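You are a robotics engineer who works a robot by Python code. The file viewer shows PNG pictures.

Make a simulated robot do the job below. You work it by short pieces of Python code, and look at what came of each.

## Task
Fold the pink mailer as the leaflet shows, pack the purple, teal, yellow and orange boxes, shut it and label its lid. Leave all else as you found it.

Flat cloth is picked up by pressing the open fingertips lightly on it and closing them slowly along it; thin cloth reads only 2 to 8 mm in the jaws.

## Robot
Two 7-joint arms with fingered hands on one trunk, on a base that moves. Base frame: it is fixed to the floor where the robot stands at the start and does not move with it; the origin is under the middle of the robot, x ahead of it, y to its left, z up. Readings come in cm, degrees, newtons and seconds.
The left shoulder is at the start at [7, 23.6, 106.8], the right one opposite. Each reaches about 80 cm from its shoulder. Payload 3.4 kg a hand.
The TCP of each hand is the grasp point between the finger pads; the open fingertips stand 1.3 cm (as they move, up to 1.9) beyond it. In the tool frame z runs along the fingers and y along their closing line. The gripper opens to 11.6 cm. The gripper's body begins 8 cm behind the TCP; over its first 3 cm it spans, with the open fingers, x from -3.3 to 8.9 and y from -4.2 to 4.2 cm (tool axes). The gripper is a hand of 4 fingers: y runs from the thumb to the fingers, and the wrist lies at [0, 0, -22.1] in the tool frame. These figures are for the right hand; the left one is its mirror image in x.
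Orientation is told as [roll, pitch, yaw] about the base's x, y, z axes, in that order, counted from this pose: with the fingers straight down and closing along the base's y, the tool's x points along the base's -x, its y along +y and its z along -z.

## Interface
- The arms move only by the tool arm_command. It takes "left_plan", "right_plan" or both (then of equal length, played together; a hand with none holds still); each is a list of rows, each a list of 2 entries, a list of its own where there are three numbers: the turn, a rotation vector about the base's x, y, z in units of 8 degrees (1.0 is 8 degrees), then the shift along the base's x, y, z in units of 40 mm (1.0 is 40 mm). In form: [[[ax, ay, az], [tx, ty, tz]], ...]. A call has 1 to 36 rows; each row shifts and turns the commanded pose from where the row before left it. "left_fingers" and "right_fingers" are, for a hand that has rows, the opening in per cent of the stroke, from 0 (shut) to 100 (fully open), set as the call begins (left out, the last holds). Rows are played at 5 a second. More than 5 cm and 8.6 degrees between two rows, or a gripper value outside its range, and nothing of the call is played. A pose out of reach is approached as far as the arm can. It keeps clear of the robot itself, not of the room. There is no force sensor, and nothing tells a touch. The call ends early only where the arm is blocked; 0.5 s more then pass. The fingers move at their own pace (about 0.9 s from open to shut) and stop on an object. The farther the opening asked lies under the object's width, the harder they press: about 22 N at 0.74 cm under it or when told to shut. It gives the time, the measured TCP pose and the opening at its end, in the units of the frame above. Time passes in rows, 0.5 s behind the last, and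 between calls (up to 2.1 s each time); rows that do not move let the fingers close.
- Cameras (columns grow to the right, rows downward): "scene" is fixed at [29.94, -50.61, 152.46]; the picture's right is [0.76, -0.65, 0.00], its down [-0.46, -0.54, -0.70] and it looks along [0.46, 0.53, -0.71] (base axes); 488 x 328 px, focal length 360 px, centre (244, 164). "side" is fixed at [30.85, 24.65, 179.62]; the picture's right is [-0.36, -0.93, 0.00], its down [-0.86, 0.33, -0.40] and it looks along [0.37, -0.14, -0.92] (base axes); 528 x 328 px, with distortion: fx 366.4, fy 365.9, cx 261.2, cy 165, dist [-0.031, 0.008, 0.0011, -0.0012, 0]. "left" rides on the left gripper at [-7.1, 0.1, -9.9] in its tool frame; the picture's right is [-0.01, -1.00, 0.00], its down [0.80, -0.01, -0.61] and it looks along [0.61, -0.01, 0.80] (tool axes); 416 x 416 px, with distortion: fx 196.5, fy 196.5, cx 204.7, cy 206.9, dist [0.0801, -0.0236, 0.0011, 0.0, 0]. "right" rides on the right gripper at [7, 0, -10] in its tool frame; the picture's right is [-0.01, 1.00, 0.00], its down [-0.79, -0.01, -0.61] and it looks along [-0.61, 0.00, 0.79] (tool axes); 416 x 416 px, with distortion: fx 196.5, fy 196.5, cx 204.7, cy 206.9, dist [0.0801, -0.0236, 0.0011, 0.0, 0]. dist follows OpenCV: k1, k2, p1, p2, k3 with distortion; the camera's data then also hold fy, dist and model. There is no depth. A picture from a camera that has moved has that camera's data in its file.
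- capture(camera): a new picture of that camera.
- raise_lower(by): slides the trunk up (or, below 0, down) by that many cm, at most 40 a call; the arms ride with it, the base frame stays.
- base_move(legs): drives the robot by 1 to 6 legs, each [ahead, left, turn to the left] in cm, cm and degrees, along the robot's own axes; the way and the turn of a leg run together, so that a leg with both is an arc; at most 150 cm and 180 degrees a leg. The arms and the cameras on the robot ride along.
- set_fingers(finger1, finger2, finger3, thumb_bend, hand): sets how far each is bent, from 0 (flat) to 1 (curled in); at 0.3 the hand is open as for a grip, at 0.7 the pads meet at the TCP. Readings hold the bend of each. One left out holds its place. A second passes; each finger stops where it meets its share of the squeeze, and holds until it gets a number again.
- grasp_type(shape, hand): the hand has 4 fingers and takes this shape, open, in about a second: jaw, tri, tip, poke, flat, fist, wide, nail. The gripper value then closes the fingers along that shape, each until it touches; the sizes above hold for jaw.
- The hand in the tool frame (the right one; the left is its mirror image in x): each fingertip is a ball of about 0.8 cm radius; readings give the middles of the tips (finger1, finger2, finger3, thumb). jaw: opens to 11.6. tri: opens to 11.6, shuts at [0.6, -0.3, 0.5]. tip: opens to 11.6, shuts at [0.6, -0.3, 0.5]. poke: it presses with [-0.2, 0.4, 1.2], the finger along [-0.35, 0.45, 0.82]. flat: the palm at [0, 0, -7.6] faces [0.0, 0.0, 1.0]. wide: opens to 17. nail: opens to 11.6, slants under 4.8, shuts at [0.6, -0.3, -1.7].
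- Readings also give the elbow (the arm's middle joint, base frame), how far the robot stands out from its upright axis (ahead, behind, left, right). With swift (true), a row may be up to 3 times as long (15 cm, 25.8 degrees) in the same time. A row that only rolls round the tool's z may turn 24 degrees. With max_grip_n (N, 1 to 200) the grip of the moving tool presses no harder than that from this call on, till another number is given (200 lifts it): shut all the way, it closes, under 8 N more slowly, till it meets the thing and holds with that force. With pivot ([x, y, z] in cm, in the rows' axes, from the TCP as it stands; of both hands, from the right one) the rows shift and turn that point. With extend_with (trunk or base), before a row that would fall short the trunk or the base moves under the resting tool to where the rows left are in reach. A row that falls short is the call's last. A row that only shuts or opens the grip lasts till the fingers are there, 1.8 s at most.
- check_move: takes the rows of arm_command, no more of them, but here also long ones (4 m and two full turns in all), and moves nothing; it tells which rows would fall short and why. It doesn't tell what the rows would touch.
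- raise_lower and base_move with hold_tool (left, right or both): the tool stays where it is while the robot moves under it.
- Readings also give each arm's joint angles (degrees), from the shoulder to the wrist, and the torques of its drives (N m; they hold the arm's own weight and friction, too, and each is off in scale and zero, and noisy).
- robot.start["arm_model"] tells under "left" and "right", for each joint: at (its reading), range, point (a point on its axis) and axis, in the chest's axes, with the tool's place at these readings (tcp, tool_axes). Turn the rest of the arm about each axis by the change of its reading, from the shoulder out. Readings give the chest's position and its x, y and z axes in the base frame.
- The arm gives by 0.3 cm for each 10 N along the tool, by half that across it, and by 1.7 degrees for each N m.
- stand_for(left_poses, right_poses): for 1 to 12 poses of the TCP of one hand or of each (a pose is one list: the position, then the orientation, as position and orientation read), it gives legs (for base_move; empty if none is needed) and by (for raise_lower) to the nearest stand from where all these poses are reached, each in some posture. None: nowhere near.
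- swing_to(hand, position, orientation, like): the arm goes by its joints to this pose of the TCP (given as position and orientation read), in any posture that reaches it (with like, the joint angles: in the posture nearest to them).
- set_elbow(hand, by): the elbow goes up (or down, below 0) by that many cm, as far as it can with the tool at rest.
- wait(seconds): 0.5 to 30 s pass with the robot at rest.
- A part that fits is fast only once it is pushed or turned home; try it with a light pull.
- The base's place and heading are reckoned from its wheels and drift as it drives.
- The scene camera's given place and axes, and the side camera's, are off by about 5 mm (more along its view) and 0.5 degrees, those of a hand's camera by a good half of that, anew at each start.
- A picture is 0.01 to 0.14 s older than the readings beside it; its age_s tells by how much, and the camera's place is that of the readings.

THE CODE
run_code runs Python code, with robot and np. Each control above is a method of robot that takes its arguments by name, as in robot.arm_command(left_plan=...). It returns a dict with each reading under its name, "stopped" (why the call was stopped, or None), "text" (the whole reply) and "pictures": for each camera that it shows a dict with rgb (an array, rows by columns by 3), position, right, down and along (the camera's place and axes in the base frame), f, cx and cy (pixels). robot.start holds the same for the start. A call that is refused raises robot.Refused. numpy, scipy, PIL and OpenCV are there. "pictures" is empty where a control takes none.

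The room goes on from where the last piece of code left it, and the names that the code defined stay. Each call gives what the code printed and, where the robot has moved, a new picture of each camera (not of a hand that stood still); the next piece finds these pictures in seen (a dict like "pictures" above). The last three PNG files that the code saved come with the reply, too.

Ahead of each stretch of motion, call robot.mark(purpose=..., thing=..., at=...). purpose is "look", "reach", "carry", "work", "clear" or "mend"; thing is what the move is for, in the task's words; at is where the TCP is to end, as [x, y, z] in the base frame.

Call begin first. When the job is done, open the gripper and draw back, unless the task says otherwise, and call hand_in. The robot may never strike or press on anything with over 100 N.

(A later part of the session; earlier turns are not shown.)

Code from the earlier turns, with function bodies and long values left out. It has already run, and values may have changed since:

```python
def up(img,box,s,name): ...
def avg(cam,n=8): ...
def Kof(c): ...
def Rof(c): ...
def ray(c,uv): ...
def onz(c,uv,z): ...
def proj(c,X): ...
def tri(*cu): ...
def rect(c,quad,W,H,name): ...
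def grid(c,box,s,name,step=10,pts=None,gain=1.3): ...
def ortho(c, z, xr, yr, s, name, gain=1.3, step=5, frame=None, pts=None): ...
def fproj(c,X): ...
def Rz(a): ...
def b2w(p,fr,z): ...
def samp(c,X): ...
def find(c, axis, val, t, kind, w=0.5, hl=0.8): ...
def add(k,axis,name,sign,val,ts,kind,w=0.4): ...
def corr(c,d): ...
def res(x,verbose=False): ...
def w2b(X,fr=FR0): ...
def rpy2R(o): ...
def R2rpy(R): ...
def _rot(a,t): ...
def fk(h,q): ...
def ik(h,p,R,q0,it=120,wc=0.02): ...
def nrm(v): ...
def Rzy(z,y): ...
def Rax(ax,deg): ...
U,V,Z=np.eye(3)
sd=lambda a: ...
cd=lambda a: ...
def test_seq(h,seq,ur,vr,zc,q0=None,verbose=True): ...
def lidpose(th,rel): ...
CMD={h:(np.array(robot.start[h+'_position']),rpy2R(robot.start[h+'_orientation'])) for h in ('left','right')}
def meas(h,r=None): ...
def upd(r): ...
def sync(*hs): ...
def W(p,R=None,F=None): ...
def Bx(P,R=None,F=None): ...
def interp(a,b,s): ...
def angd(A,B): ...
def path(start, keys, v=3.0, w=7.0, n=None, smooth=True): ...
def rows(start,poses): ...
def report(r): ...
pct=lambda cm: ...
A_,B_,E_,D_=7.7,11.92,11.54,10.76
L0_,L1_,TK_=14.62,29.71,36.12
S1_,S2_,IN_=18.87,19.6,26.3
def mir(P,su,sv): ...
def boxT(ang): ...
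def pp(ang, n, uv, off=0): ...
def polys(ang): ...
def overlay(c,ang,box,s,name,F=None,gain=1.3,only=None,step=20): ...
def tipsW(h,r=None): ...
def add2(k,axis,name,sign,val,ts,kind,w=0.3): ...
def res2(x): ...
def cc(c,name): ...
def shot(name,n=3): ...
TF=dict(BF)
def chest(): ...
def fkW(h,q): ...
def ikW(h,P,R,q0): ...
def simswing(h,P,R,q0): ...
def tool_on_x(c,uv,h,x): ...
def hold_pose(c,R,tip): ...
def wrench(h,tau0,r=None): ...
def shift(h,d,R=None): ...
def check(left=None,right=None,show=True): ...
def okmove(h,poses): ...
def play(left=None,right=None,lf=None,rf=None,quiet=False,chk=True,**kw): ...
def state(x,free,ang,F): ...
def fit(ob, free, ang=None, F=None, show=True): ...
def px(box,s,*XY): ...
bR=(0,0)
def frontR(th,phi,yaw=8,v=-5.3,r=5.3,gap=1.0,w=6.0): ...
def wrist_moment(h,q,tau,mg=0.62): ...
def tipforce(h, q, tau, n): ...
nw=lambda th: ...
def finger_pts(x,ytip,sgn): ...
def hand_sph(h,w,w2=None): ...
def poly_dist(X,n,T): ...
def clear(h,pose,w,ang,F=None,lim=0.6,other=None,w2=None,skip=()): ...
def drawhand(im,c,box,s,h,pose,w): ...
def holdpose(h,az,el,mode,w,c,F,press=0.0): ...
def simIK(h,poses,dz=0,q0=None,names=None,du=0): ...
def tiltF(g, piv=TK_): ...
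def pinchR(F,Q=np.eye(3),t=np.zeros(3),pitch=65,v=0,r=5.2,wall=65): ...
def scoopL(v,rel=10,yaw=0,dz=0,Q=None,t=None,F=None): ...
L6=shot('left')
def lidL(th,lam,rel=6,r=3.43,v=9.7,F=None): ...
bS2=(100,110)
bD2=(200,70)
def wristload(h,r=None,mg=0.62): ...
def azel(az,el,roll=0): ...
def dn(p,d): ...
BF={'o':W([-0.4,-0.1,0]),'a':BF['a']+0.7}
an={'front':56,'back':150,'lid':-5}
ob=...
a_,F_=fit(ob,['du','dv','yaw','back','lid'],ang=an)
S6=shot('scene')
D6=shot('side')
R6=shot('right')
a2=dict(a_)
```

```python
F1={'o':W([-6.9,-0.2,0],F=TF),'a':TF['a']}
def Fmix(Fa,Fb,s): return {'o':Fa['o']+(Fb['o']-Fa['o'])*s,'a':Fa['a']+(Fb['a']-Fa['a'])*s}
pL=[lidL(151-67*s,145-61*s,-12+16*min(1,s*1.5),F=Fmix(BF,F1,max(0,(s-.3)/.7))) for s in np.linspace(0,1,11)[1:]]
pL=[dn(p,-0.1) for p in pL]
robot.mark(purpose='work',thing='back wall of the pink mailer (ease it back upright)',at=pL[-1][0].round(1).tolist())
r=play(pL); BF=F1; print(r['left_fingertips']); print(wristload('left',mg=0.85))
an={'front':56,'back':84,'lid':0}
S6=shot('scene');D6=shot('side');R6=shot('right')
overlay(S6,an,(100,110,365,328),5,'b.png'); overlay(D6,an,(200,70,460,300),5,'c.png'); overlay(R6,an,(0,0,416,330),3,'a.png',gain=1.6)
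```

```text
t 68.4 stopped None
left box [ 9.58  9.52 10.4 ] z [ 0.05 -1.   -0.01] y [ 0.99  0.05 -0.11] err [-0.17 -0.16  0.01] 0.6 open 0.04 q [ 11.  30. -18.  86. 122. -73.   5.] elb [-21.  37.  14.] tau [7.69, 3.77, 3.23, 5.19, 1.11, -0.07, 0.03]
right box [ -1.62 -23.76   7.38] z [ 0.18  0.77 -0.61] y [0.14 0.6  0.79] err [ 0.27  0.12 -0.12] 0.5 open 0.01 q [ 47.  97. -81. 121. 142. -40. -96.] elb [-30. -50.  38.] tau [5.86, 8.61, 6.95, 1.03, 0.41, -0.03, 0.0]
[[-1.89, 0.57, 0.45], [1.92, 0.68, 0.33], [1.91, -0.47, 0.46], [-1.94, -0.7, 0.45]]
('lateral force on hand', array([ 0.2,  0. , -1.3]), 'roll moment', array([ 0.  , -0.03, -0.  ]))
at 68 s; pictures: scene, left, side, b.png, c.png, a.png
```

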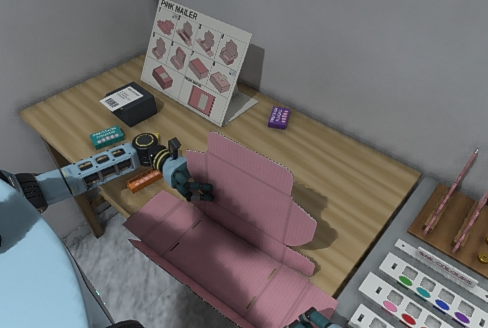

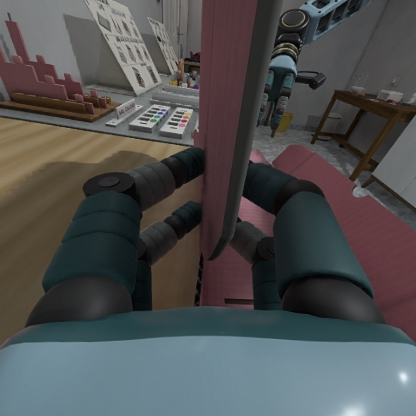

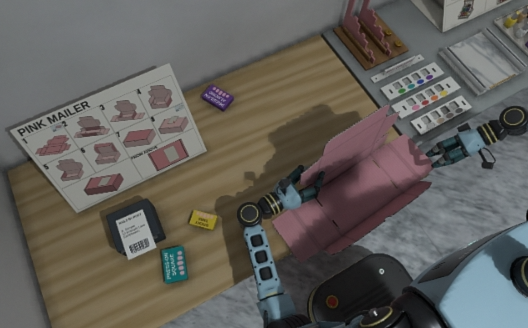

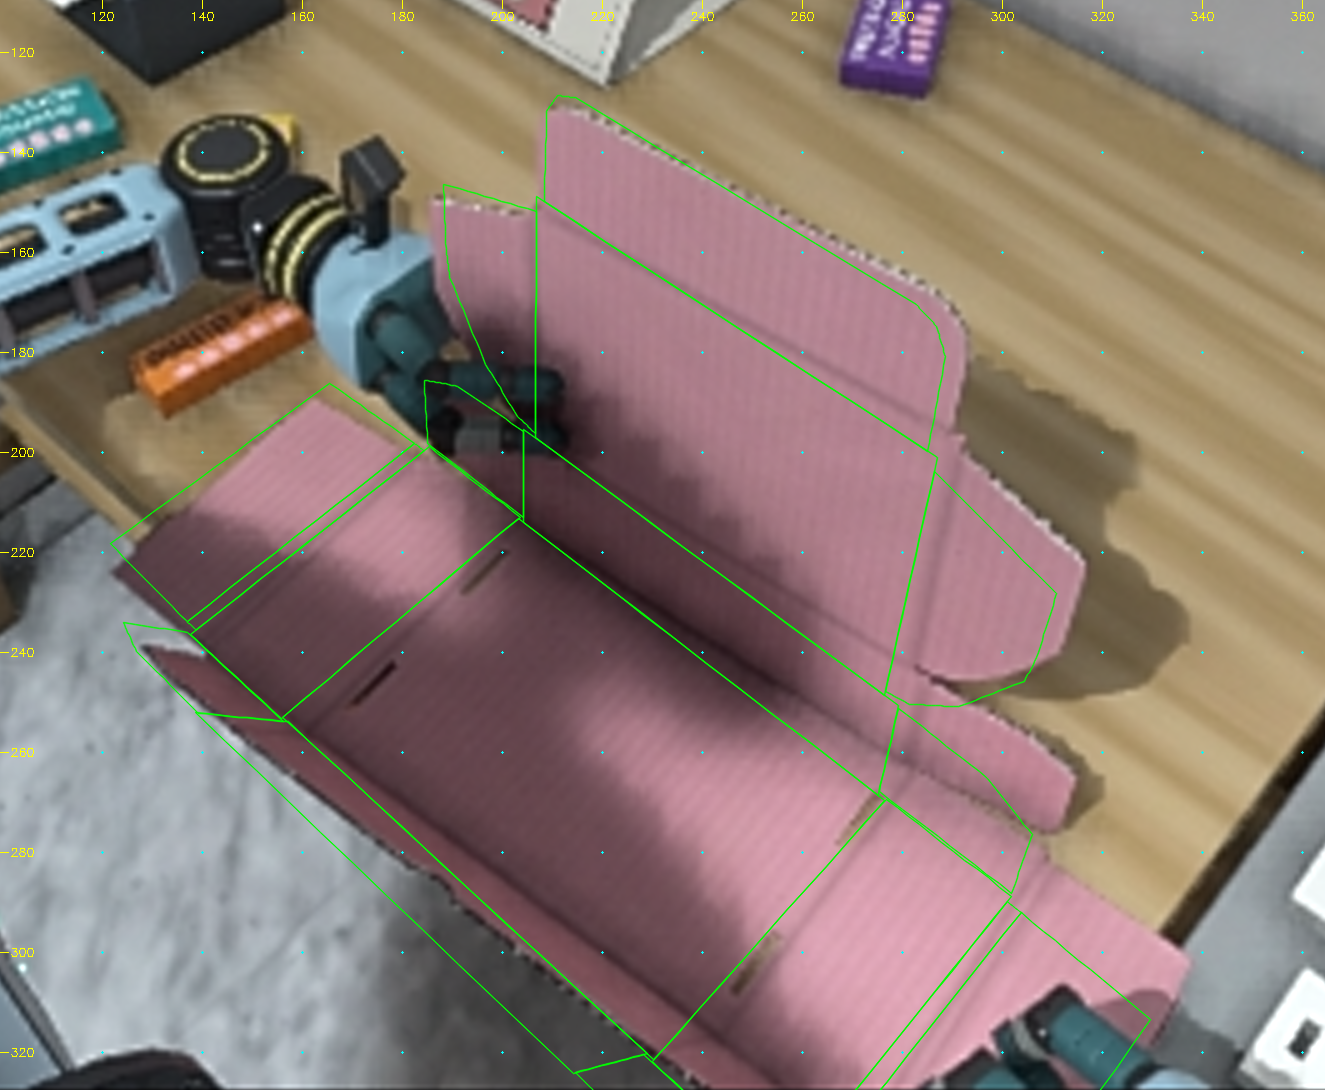

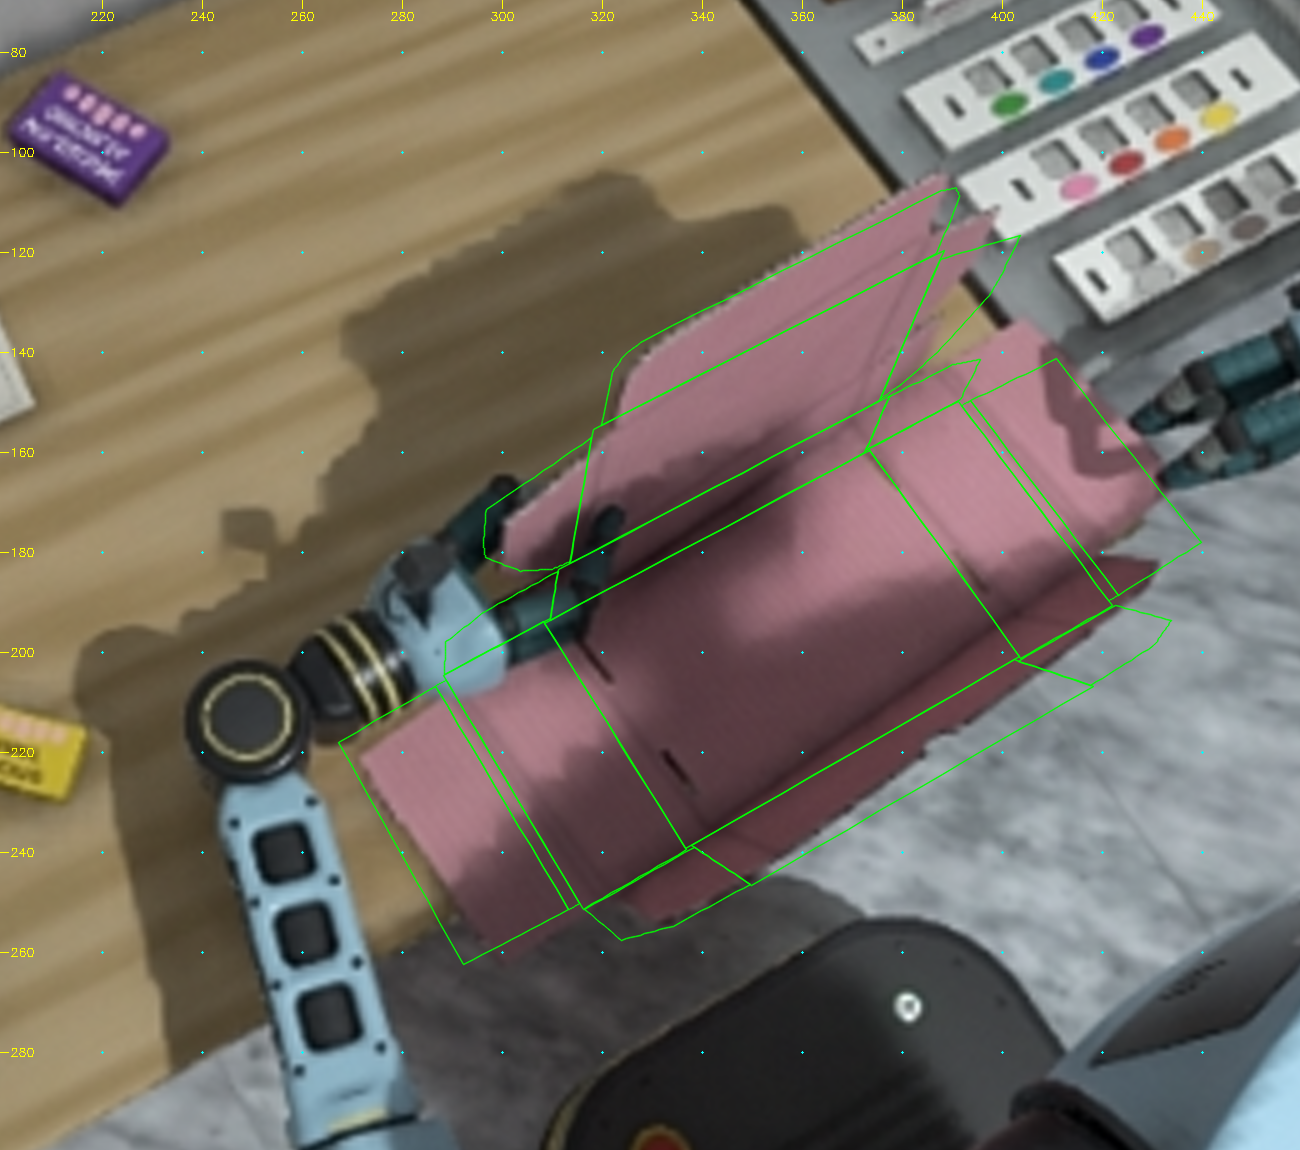

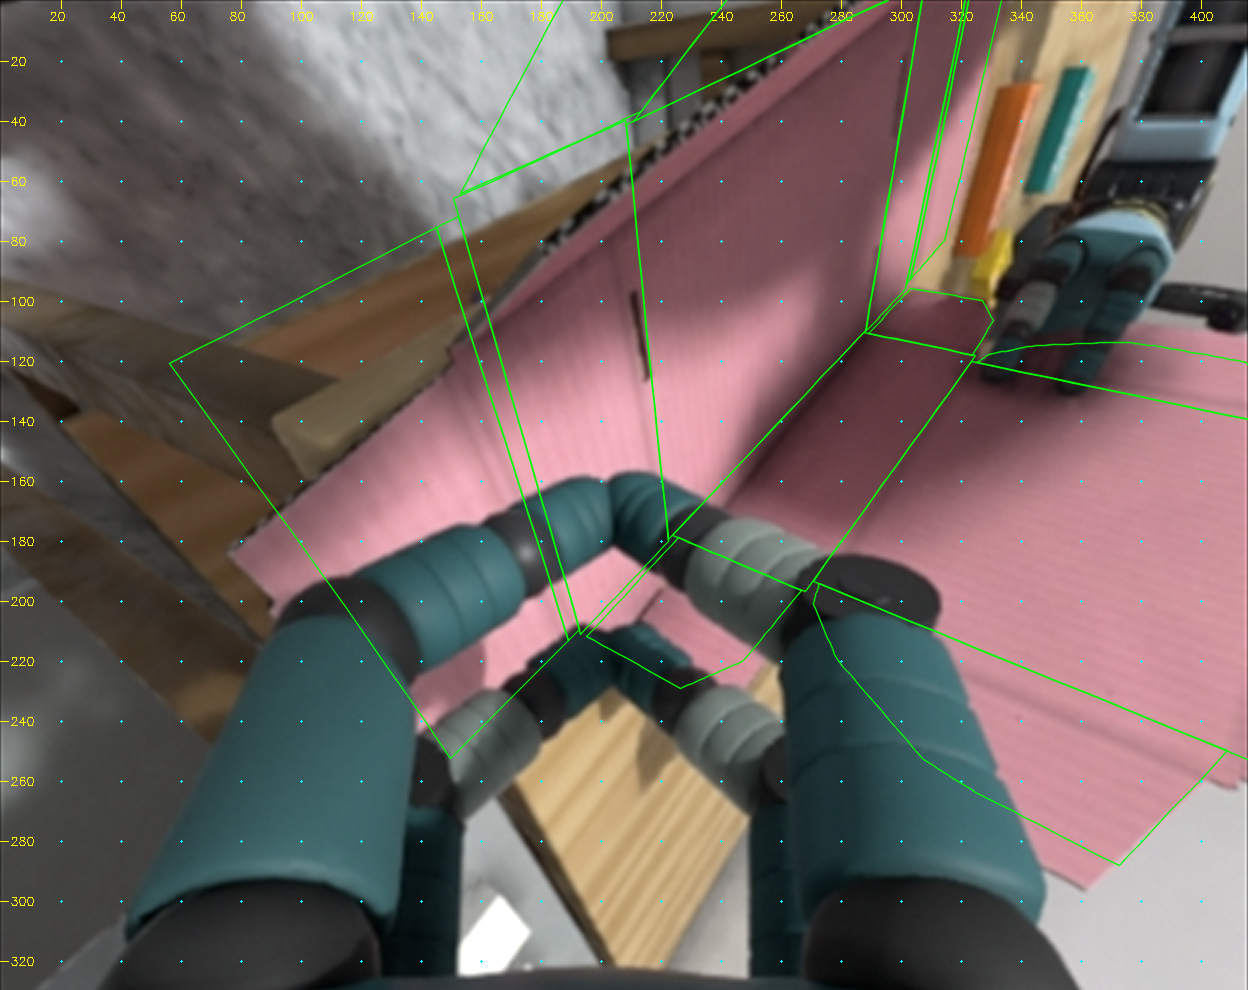

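```python
ob=[(R6,'innerR',(-7.2,-IN_),px(bR,3,(228,551))),(R6,'dustR',(26.9,-16.8),px(bR,3,(1087,888))),(R6,'base',((A_,-10),(A_,10)),px(bR,3,(730,495),(800,410))),
(S6,'innerR',(7.2,-IN_),px(bS2,5,(1190,963))),(S6,'innerL',(7.2,IN_),px(bS2,5,(318,401))),(S6,'innerL',(-7.2,IN_),px(bS2,5,(113,571))),(S6,'dustR',(26.9,-16.8),px(bS2,5,(1085,565))),(S6,'dustL',(26.9,16.8),px(bS2,5,(430,202))),
(S6,'tuck',((TK_,-8),(TK_,8)),px(bS2,5,(600,117),(900,275))),(S6,'back',(L0_,-D_-.3),px(bS2,5,(917,668))),(S6,'earFL',(-12.8,18.86),px(bS2,5,(140,647))),(S6,'front',((-L0_,-10),(-L0_,10)),px(bS2,5,(300,787),(620,1022))),
(D6,'innerL',(7.2,IN_),px(bD2,5,(357,757))),(D6,'innerR',(7.2,-IN_),px(bD2,5,(1022,320))),(D6,'dustR',(26.9,-16.8),px(bD2,5,(995,210))),(D6,'earFR',(-12.8,-18.86),px(bD2,5,(1160,563))),(D6,'tuck',((TK_,-8),(TK_,8)),px(bD2,5,(670,340),(900,195)))]
a_,F_=fit(ob,['du','dv','yaw','back','lid','front'],ang=an)
a2,F2=fit(ob,['du','dv','dz','pitch','roll','yaw','back','lid','front'],ang=an)
overlay(S6,a_,(100,110,365,328),5,'b.png',F=F_); overlay(R6,a_,(0,0,416,330),3,'a.png',gain=1.6,F=F_)
```

```text
{'du': (1.13, 0.08), 'dv': (-0.78, 0.05), 'yaw': (5.03, 0.17), 'back': (84.07, 2.05), 'lid': (2.45, 2.74), 'front': (59.02, 1.59)} res [-0.4 -0.1  2.   0.1 -0.9 -0.4  0.9 -0.5 -0.5 -0.6 -0.8  0.7  0.  -1.4 -0.2 -1.5  0.8 -0.3  0.4  0.1  0.1 -0.2 -0.7  0.7 -1.   0.3  0.5 -0.5  0.4 -0.6  0.2
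  0.2 -0.3  0. ]
{'du': (1.16, 0.11), 'dv': (-0.79, 0.06), 'dz': (-0.04, 0.12), 'pitch': (0.81, 0.74), 'roll': (0.08, 0.29), 'yaw': (4.98, 0.2), 'back': (85.77, 2.32), 'lid': (1.21, 3.1), 'front': (57.68, 1.77)} res [-0.2  0.2 -0.1 -0.6 -0.2  0.1  0.8 -0.2 -0.2 -0.4 -0.7  0.3  0.1 -0.7  0.1 -1.1  1.   0.1  0.2  0.8  0.1 -0.4 -0.7  0.9 -1.1  0.2  0.4 -0.3  0.4 -0.3  0.3
  0.2 -0.4  0.1]
at 68 s; pictures: b.png, a.png
```

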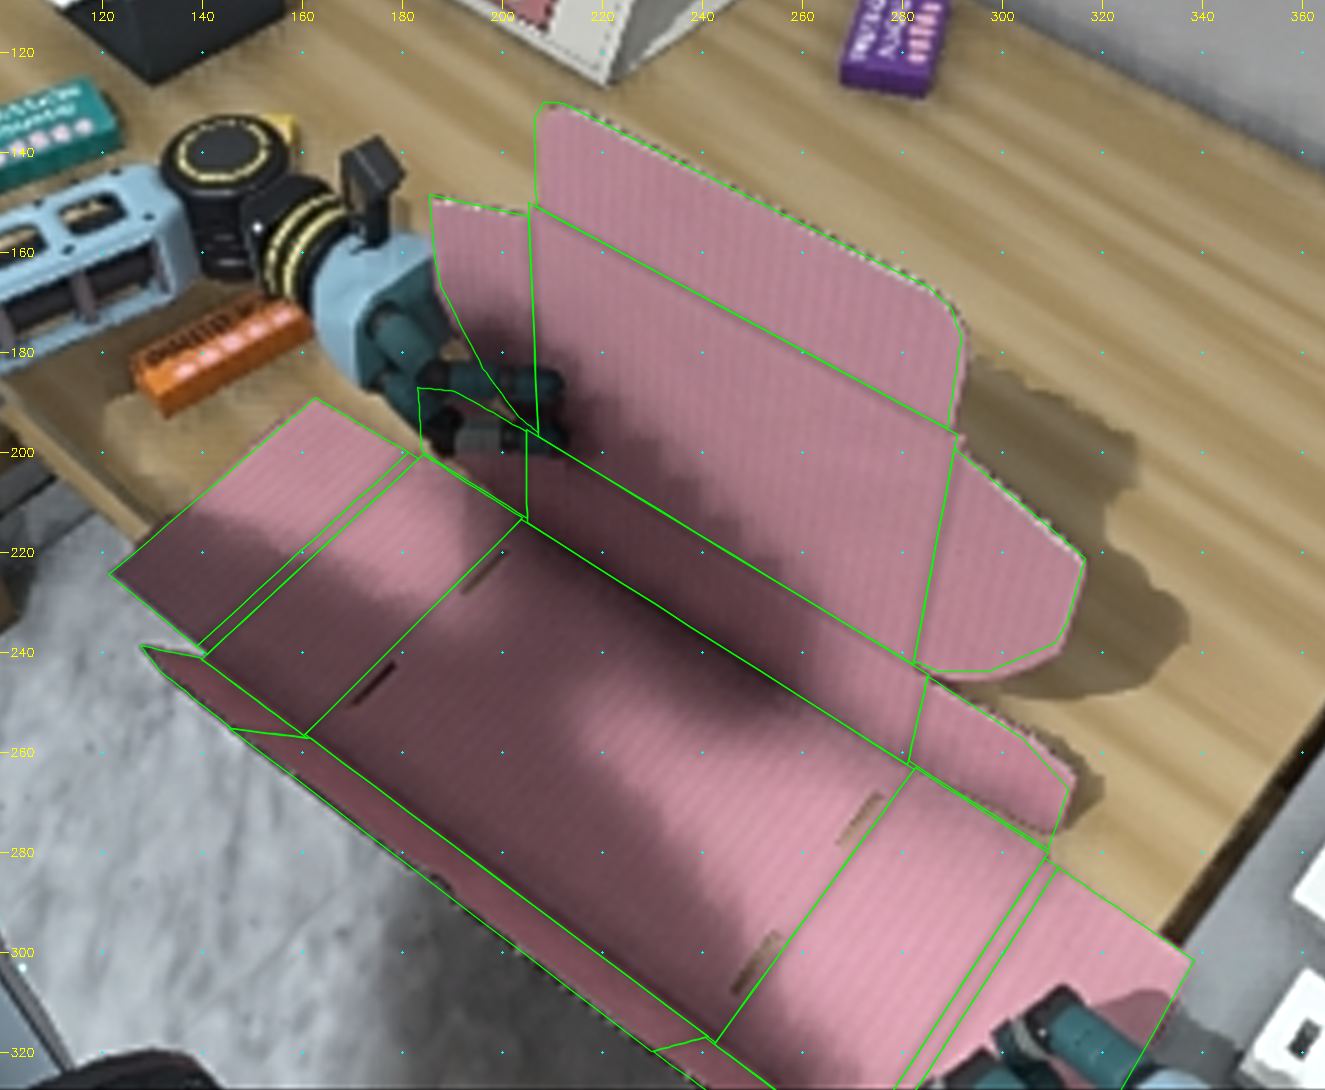

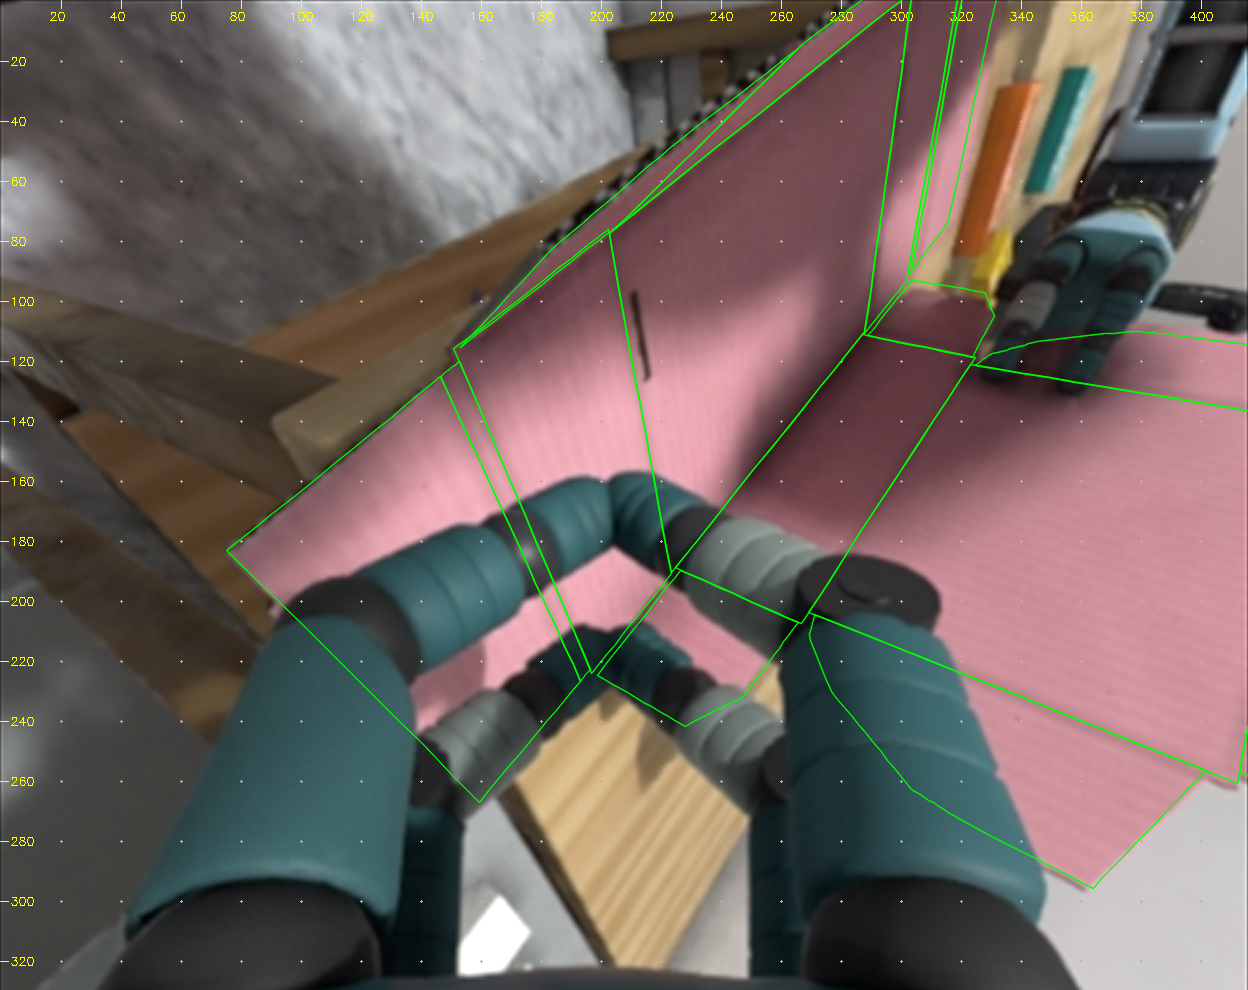

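```python
ANG={'front':58,'back':85,'lid':1}
pin=Bx(meas('left')[0],F=F_); GF={'o':W([-7.0,0,0],F=TF),'a':TF['a']}
tgt=W(pin,F=GF)-(meas('left')[0]-CMD['left'][0]); print(Bx(tgt-0),Bx(CMD['left'][0]))
robot.mark(purpose='work',thing='pink mailer (set it square)',at=tgt.round(1).tolist())
r=play(path(CMD['left'],[(tgt,Rz(-7)@CMD['left'][1])],n=3),quiet=True); BF={'o':GF['o'].copy(),'a':GF['a']}
robot.mark(purpose='reach',thing='base panel of the pink mailer (hold it down)',at=W([2.5,-3.3,1]).round(1).tolist())
r=robot.raise_lower(by=9,hold_tool='left'); upd(r); CMD['right']=(CMD['right'][0]+[0,0,9],CMD['right'][1]); report(r)
S6=shot('scene');D6=shot('side');R6=shot('right')
overlay(S6,ANG,(100,110,365,328),5,'b.png'); overlay(D6,ANG,(200,70,460,300),5,'c.png'); overlay(R6,ANG,(0,0,416,330),3,'a.png',gain=1.6)
```

```text
[ 8.48  9.98 10.39] [ 8.83  9.7  10.39]
t 72.0 stopped None
left box [ 8.21  9.48 10.27] z [-0.05 -1.   -0.01] y [ 0.99 -0.05 -0.11] err [-0.37 -0.3  -0.12] 0.1 open 0.04 q [ 20.  23. -23.  59. 120. -87. -12.] elb [-19.  33.  22.] tau [7.8, 3.75, 2.06, 5.16, 1.03, -0.33, 0.09]
right box [ -2.04 -24.1   16.3 ] z [ 0.17  0.77 -0.61] y [0.14 0.6  0.79] err [ 0.26  0.1  -0.2 ] 0.5 open 0.01 q [ 51.  98. -84. 122. 141. -40. -95.] elb [-30. -51.  46.] tau [6.43, 8.68, 7.35, 1.31, 0.43, -0.07, 0.02]
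at 72 s; pictures: scene, right, left, side, b.png, c.png, a.png
```

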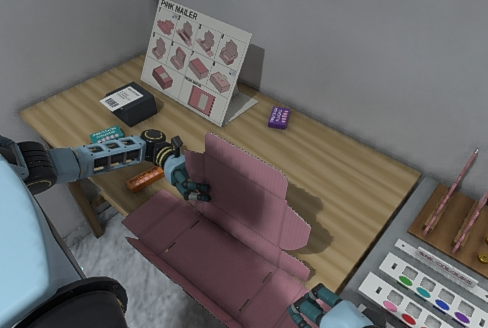

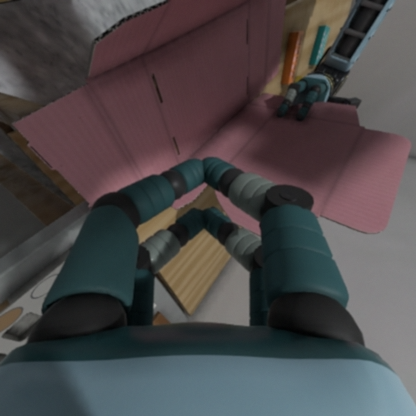

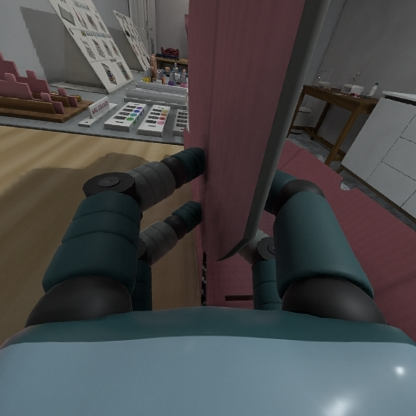

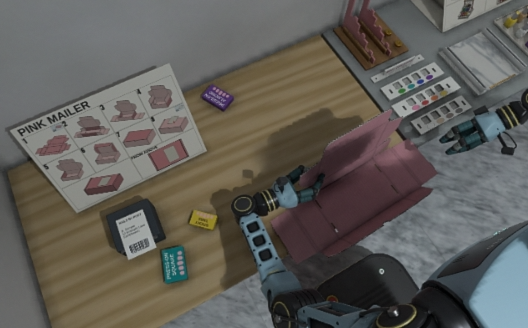

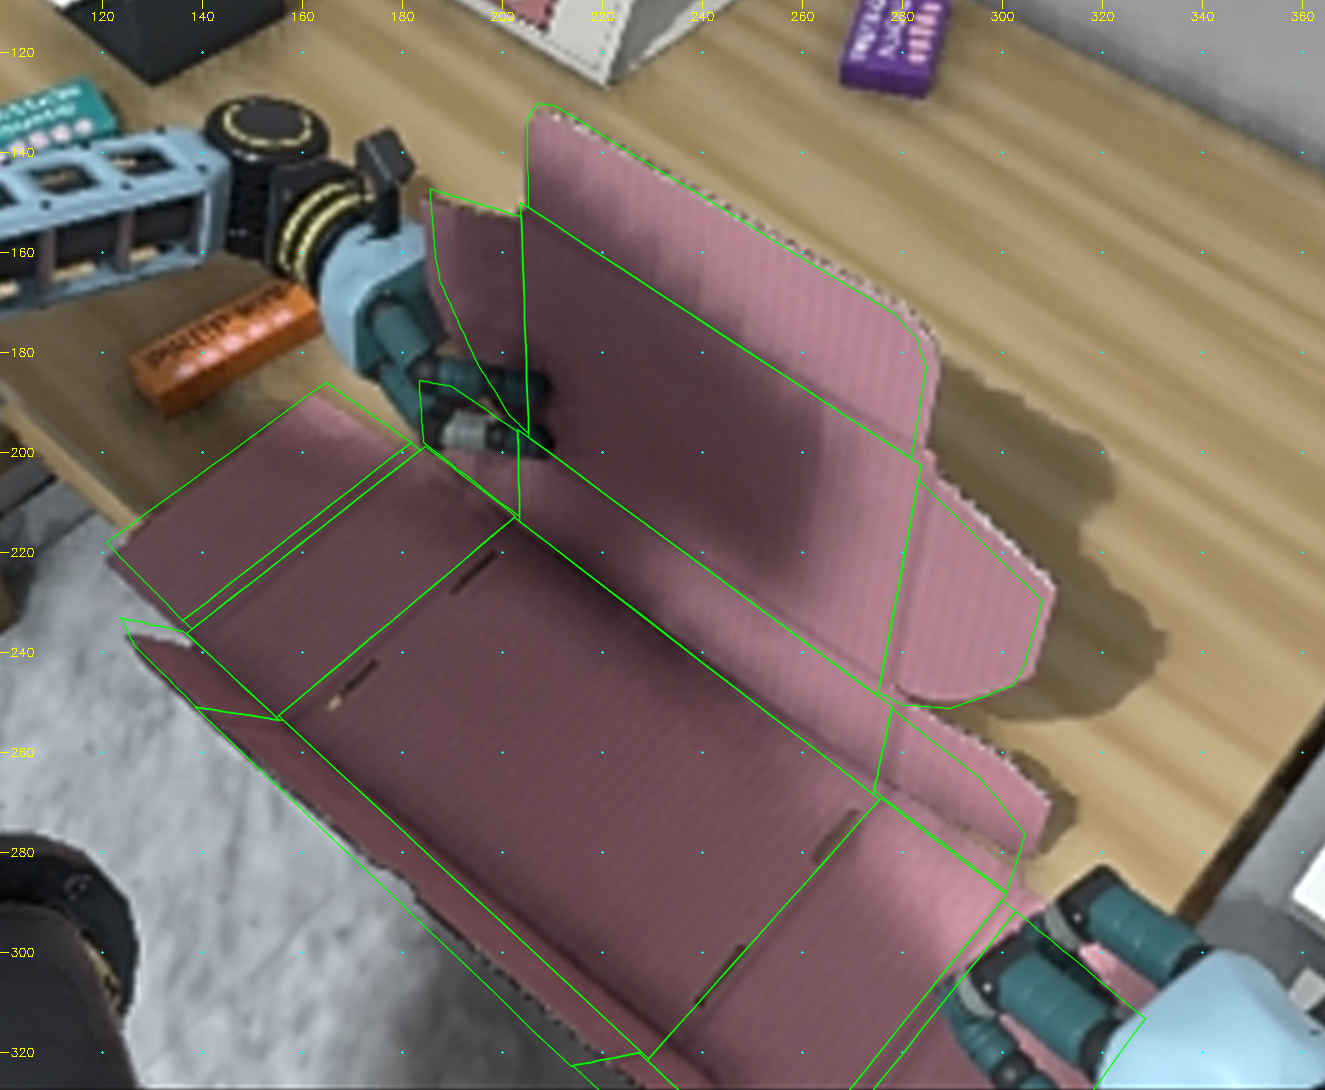

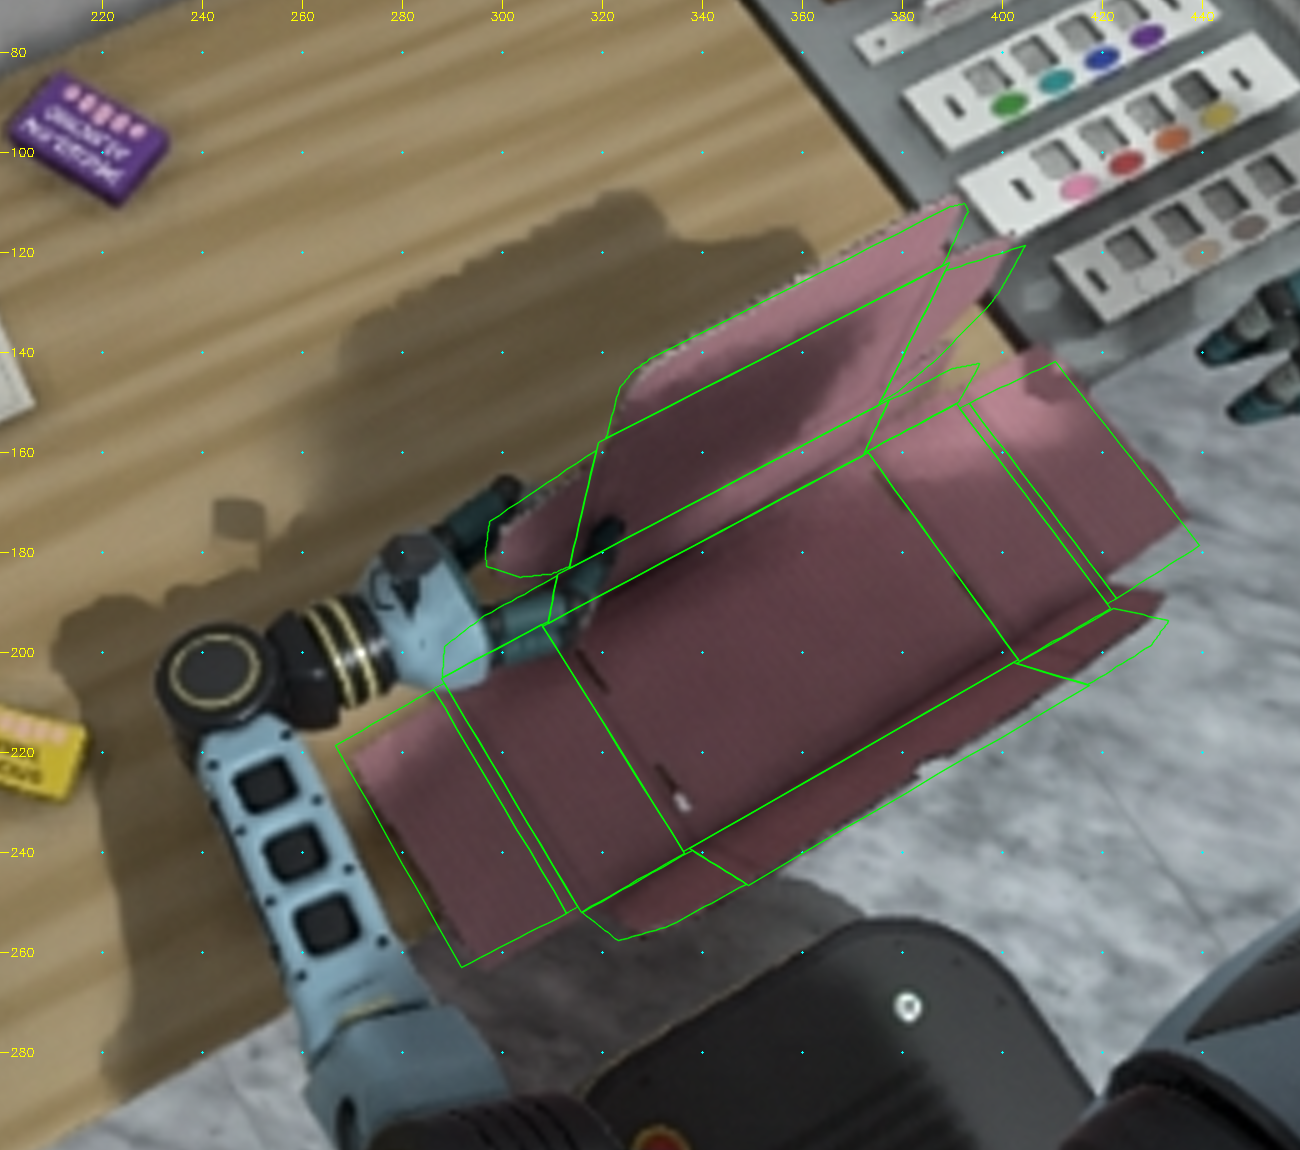

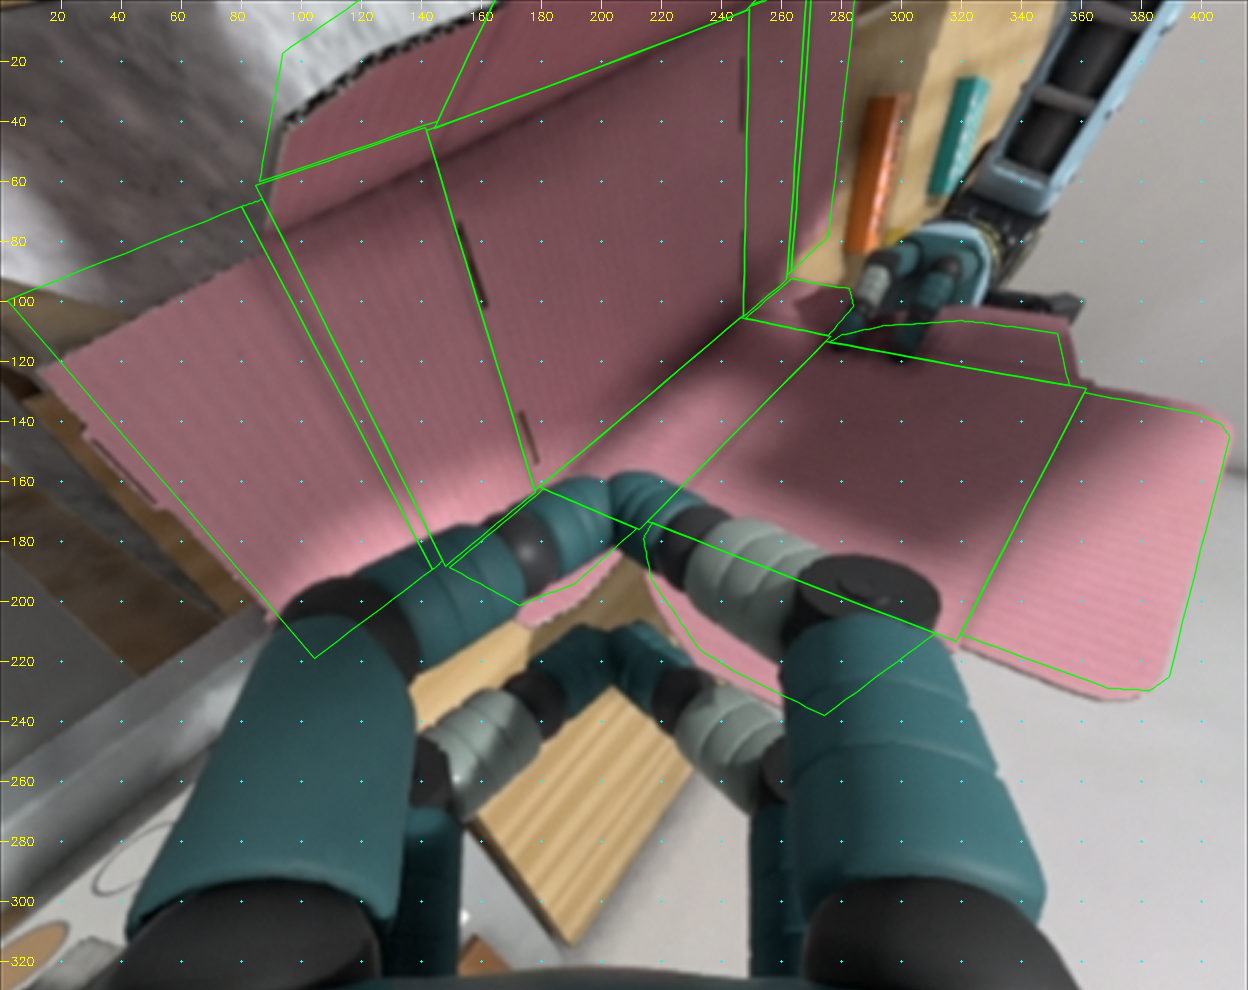

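```python
ob=[(R6,'innerR',(-7.2,-IN_),px(bR,3,(42,373))),(R6,'sideR',(-7.8,-S1_),px(bR,3,(272,228))),(R6,'earFR',(-12.8,-18.86),px(bR,3,(283,130))),(R6,'lid',(L1_,D_),px(bR,3,(1090,384))),
(S6,'innerL',(7.2,IN_),px(bS2,5,(314,392))),(S6,'innerL',(-7.2,IN_),px(bS2,5,(104,561))),(S6,'dustR',(26.9,-16.8),px(bS2,5,(1056,587))),(S6,'dustL',(26.9,16.8),px(bS2,5,(420,201))),
(S6,'tuck',((TK_,-8),(TK_,8)),px(bS2,5,(600,132),(880,292))),(S6,'back',(L0_,-D_-.3),px(bS2,5,(893,688))),(S6,'earFL',(-12.8,18.86),px(bS2,5,(123,635))),
(D6,'innerL',(7.2,IN_),px(bD2,5,(350,757))),(D6,'innerR',(-7.2,-IN_),px(bD2,5,(1187,521))),(D6,'earFR',(-12.8,-18.86),px(bD2,5,(1166,596)))]
ANG,BF=fit(ob,['du','dv','yaw','back','lid','front']); print(Bx(BF['o'],F=TF))
RV=Rzy(-Z,V)
hpR=W([2.4,-2.8,0.85],RV)
print(clear('right',hpR,7.5,dict(ANG,front=142),lim=3,skip=('base',)))
pRh=path(CMD['right'],[W([1.2,-12,12],Rzy([.05,.35,-.94],V)),W([2.3,-3.2,5],RV),W([2.4,-2.8,2.2],RV)+(1.6,),hpR+(0.7,)],v=3.5)
print(len(pRh),[clear('right',p,7.5,ANG,lim=1,other=(CMD['left'],0.2),skip=('base',)) for p in pRh])
def touch(h,R,w,ang,panel,uv,side=-1,sel=None,gap=0.0):
    # put the hand (box-frame axes R) so that it just touches the panel near uv, from the given side
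    S,N=hand_sph(h,w); X=S[:,:3]@R.T; Rp,t=boxT(ang)[panel]; n=Rp[:,2]*side
    tip=np.char.endswith(N,'T')
    if sel: tip&=np.isin(N,sel)
    d=X[tip]@n; k=d<d.min()+0.9; cen=X[tip][k].mean(0)
    P=Rp@np.array([uv[0],uv[1],0])+t-cen; near=np.char.endswith(N,'T')|np.char.endswith(N,'n')
    if sel: near&=np.isin([x[:2] for x in N],[x[:2] for x in sel])
    P=P+n*(0.12+gap-((X[near]+P-t)@n-S[near,3]).min())
    return W(P,R)
def pushF(th,gap=0):
    el=np.interp(th,[58,100,142],[22,28,42]); return touch('left',azel(-32,el,90),0.3,dict(ANG,front=th),'front',(-A_-5.4,2.2),sel=['f1T','f2T','f3T','thT'],gap=gap)
print(Bx(*pushF(58))[1])
for th in(58,80,100,120,142):
    p=pushF(th); print(th,Bx(p[0]),clear('left',p,0.3,dict(ANG,front=th),lim=1.5,other=(hpR,7.5)))
```

```text
{'du': (0.43, 0.08), 'dv': (-0.28, 0.06), 'yaw': (2.57, 0.16), 'back': (86.91, 2.03), 'lid': (-0.99, 2.79), 'front': (57.17, 1.05)} res [-0.7  0.2 -2.6  4.4  0.8 -0.5 -0.2 -0.4  0.2 -0.4 -0.5 -0.4 -0.4 -0.9 -0.1 -1.5  0.4 -0.2 -0.3 -0.  -0.1 -0.1 -1.6  0.   0.6 -0.2 -0.2  0.4]
[-6.57 -0.28  0.  ]
{'front': ('thd', 1.7), 'back': ('f3T', 2.5), 'lid': ('tag', 0.1), 'tuck': ('wrist', 1.5), 'table': ('f1T', -0.4)}
12 [{}, {}, {}, {}, {}, {}, {}, {'lid': ('tag', 0.6)}, {'lid': ('tag', 0.3)}, {'lid': ('tag', 0.2), 'table': ('f1n', 0.9)}, {'lid': ('tag', 0.1), 'table': ('f1n', -0.0)}, {'lid': ('tag', 0.1), 'table': ('f1T', -0.4)}]
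[[ 0.32 -0.53  0.79]
 [-0.2  -0.85 -0.49]
 [ 0.93  0.   -0.37]]
58 [-12.7    2.82   2.29] {'front': ('f3T', 0.0)}
80 [-11.19   2.06   3.64] {'front': ('f3n', 0.0)}
100 [-9.5   2.1   4.07] {'front': ('f3n', 0.0)}
120 [-6.76  2.42  5.78] {'front': ('thn', 0.0), 'hand': ('f2d', 'cam', 2.9)}
142 [-4.61  1.9   5.47] {'front': ('thn', 0.0), 'hand': ('f2p', 'cam', 1.3)}
at 72 s; pictures: none, as the robot has not moved
```

```python
hpR=W([2.0,-3.3,0.85],RV)
pRh=path(CMD['right'],[W([0.8,-12,12],Rzy([.05,.35,-.94],V)),W([1.9,-3.6,5],RV),W([2.0,-3.3,2.2],RV)+(1.6,),hpR+(0.7,)],v=3.5)
def pushF(th,gap=0):
    el=np.interp(th,[58,100,142],[22,28,42]); return touch('left',azel(-32,el,-90),0.3,dict(ANG,front=th),'front',(-A_-5.3,2.0),sel=['f2T','f3T'],gap=gap)
for th in(58,80,100,120,142):
    p=pushF(th); print(th,Bx(p[0]),clear('left',p,0.3,dict(ANG,front=th),lim=1.5,other=(hpR,7.5)))
robot.mark(purpose='reach',thing='base panel of the pink mailer (hold it down)',at=hpR[0].round(1).tolist())
r=play(right=pRh,rf=pct(7.5)); print(Bx(tipsW('right')),r['right_fingertips'])
out=W([7.5,21,11],Rzy([0,-1,-.05],U))
keys=[out,W([-3,23,12],azel(-68,16,-90)),W([-14,14,9],azel(-45,20,-90)),pushF(58,2.0)]
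pL=path(CMD['left'],keys,v=3.5); print(len(pL),[clear('left',p,2.5 if i<4 else 0.3,ANG,lim=0.8,other=(hpR,7.5)) for i,p in enumerate(pL)])
check(left=pL+[pushF(th) for th in np.linspace(58,142,10)])
```

```text
58 [-11.44   1.87   5.73] {'front': ('f2T', 0.0)}
80 [-9.8   1.01  6.98] {'front': ('f2n', 0.0), 'hand': ('thT', 'cam', 2.9)}
100 [-8.01  0.96  7.33] {'front': ('f2n', 0.0), 'hand': ('thT', 'cam', 1.7)}
120 [-5.88  1.65  7.25] {'front': ('f2n', 0.0), 'hand': ('thd', 'cam', 1.3)}
142 [-3.68  1.52  6.19] {'front': ('f2n', 0.0), 'hand': ('f1n', 'f1p', 0.1)}
t 74.7 stopped None
left box [ 8.25  9.71 10.17] z [-0.09 -1.   -0.01] y [ 0.99 -0.09 -0.1 ] err [-0.34  0.03 -0.22] 0.2 open 0.04 q [ 20.  23. -23.  58. 120. -87. -12.] elb [-18.  34.  22.] tau [10.98, 0.96, 2.59, 6.47, 2.44, -1.34, 0.12]
right box [ 2.16 -2.88  1.48] z [ 0. -0. -1.] y [0.01 1.   0.  ] err [0.16 0.42 0.63] 0.6 open 7.37 q [ 58.  22. -93.  93.  59. -78. -16.] elb [ -9. -30.  32.] tau [7.64, 0.9, 1.75, -0.24, -0.31, 0.35, -0.07]
[[ 0.28  1.61  1.09]
 [ 4.11  1.59  1.02]
 [ 4.07 -7.6   1.06]
 [ 0.24 -7.42  1.08]] [[1.93, 4.47, 0.38], [-1.9, 4.48, 0.47], [-1.95, -4.7, 0.43], [1.88, -4.56, 0.39]]
15 [{'dustL': ('thT', 0.5)}, {}, {}, {}, {}, {}, {}, {}, {}, {}, {}, {}, {}, {}, {'front': ('f1T', -0.4)}]
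left hand would fall short: row 12, 13, 14, 15 (row 12: the arm would meet the robot's body; short by 3.0 cm and 4.0 degrees; another posture of the arm reaches the last pose; with extend_with the robot looks for a place from which the rows are in reach)
at 75 s; pictures: scene, right, side
```

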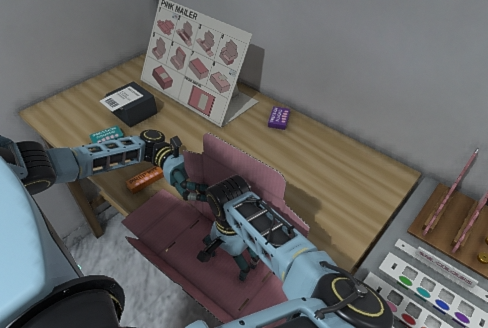

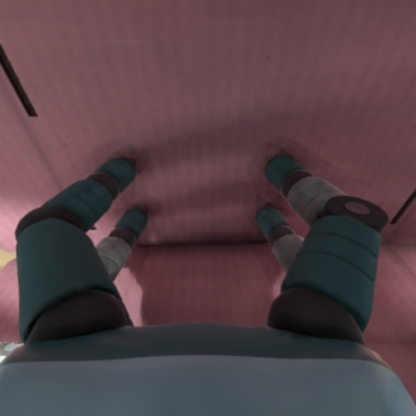

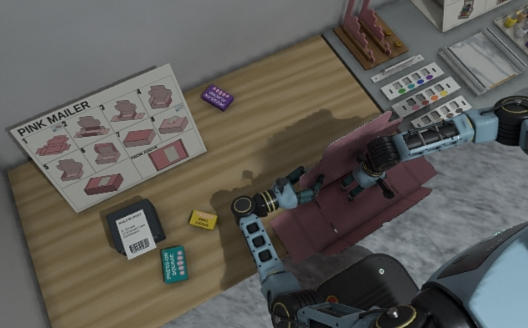

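```python
hR=meas('right')
def mk(az,e0,e1,roll,v):
    def f(th,gap=0):
        el=np.interp(th,[58,142],[e0,e1]); sel=['f2T','f3T'] if roll==-90 else ['f1T','f2T']
        return touch('left',azel(az,el,roll),0.3,dict(ANG,front=th),'front',(-A_-5.3,v),sel=sel,gap=gap)
    return f
for az,e0,e1,roll,v in[(-45,35,45,180,2.5),(-35,45,55,180,2.5),(-55,30,45,180,2.5),(-25,50,55,180,2.5),(-50,35,35,-90,3.5),(-60,30,35,-90,3.5)]:
    f=mk(az,e0,e1,roll,v); Rm=Bx(*interp(out,f(58),.35))[1]; Rm2=Bx(*interp(out,f(58),.75))[1]
    pL=path(CMD['left'],[out,W([-2,22,12],Rm),W([-11.5,13,9.5],Rm2),f(58,1.6)],v=3.5)+[f(th) for th in np.linspace(58,142,10)]
    print(az,e0,e1,roll,okmove('left',pL),[clear('left',f(th),0.3,dict(ANG,front=th),lim=0.3,other=(hR,7.5)) for th in(58,100,142)])
```

```text
-45 35 45 180 ('28', 'joint 5 at its end (1 is at the shoulder') [{'front': ('thT', -0.3)}, {'front': ('thT', -0.6)}, {'front': ('f1n', 0.0), 'hand': ('f3p', 'cam', 0.2)}]
-35 45 55 180 ('17', "the arm would meet the robot's body") [{'front': ('thT', -0.2)}, {'front': ('thT', -0.9), 'hand': ('f3p', 'cam', 1.1)}, {'front': ('f1n', 0.0), 'hand': ('f3p', 'cam', -0.7)}]
-55 30 45 180 ok [{'front': ('thT', -0.5)}, {'front': ('thT', -0.4)}, {'front': ('f1n', 0.0), 'hand': ('f3p', 'cam', 0.7)}]
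-25 50 55 180 ('17', "the arm would meet the robot's body") [{'front': ('f3d', -0.4)}, {'front': ('thT', -0.7), 'hand': ('f3p', 'cam', 0.2)}, {'front': ('f1n', 0.0), 'hand': ('f3p', 'cam', -1.0)}]
-50 35 35 -90 ok [{'front': ('f2d', -0.9)}, {'front': ('f2n', 0.0)}, {'front': ('f2n', 0.0), 'hand': ('f1n', 'f1p', 0.8)}]
-60 30 35 -90 ok [{'front': ('f2d', -0.9)}, {'front': ('f2d', -0.3)}, {'front': ('f2n', 0.0), 'hand': ('f1d', 'f1p', 1.4)}]
at 75 s; pictures: scene, side
```

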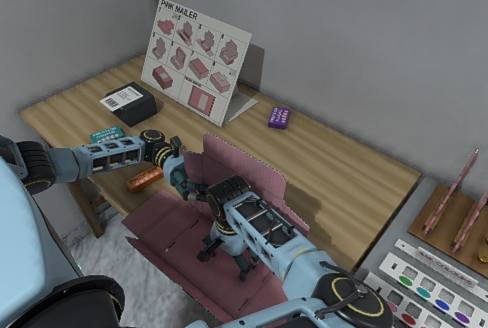

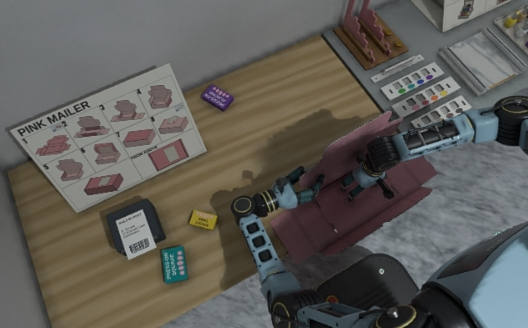

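```python
f=mk(-50,33,35,-90,3.5); Rm=Bx(*interp(out,f(58),.35))[1]; Rm2=Bx(*interp(out,f(58),.8))[1]
pL=path(CMD['left'],[out,W([-2.5,22,12.5],Rm),W([-13.5,12,10.5],Rm2),f(58,2.4)],v=3.5)
cl=[clear('left',p,2.5 if i<4 else 0.3,ANG,lim=0.6,other=(hR,7.5)) for i,p in enumerate(pL)]; print(len(pL),cl)
assert all(v[-1]>0 for c in cl for v in c.values())
pF=[f(th) for th in np.linspace(58,143,11)]
assert check(left=pL+pF)
robot.mark(purpose='reach',thing='front wall of the pink mailer',at=pL[-1][0].round(1).tolist())
r=play([CMD['left']]+pL[:4],lf=pct(2.5),quiet=True)
r=play(pL[4:],lf=pct(0.3),quiet=True); S7=shot('scene',2)
robot.mark(purpose='work',thing='front wall of the pink mailer',at=pF[-1][0].round(1).tolist())
r=play(path(CMD['left'],[pF[0]],n=2)+pF[1:]); print(wristload('left',mg=0.85),Bx(tipsW('left')))
an=dict(ANG,front=140)
S6=shot('scene');R6=shot('right');L6=shot('left')
overlay(S7,ANG,(100,110,365,328),5,'b.png'); overlay(L6,an,(0,0,416,330),3,'c.png',gain=1.6); overlay(R6,an,(0,0,416,330),3,'a.png',gain=1.6)
```

```text
15 [{'dustL': ('thT', 0.4)}, {}, {}, {}, {}, {}, {}, {}, {}, {}, {}, {}, {}, {}, {'front': ('f1T', -0.3)}]
Traceback (most recent call last):
  File "code56", line 5, in <module>
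    assert all(v[-1]>0 for c in cl for v in c.values())
           ~~~^^^^^^^^^^^^^^^^^^^^^^^^^^^^^^^^^^^^^^^^^
AssertionError
at 75 s; pictures: none, as the robot has not moved
```

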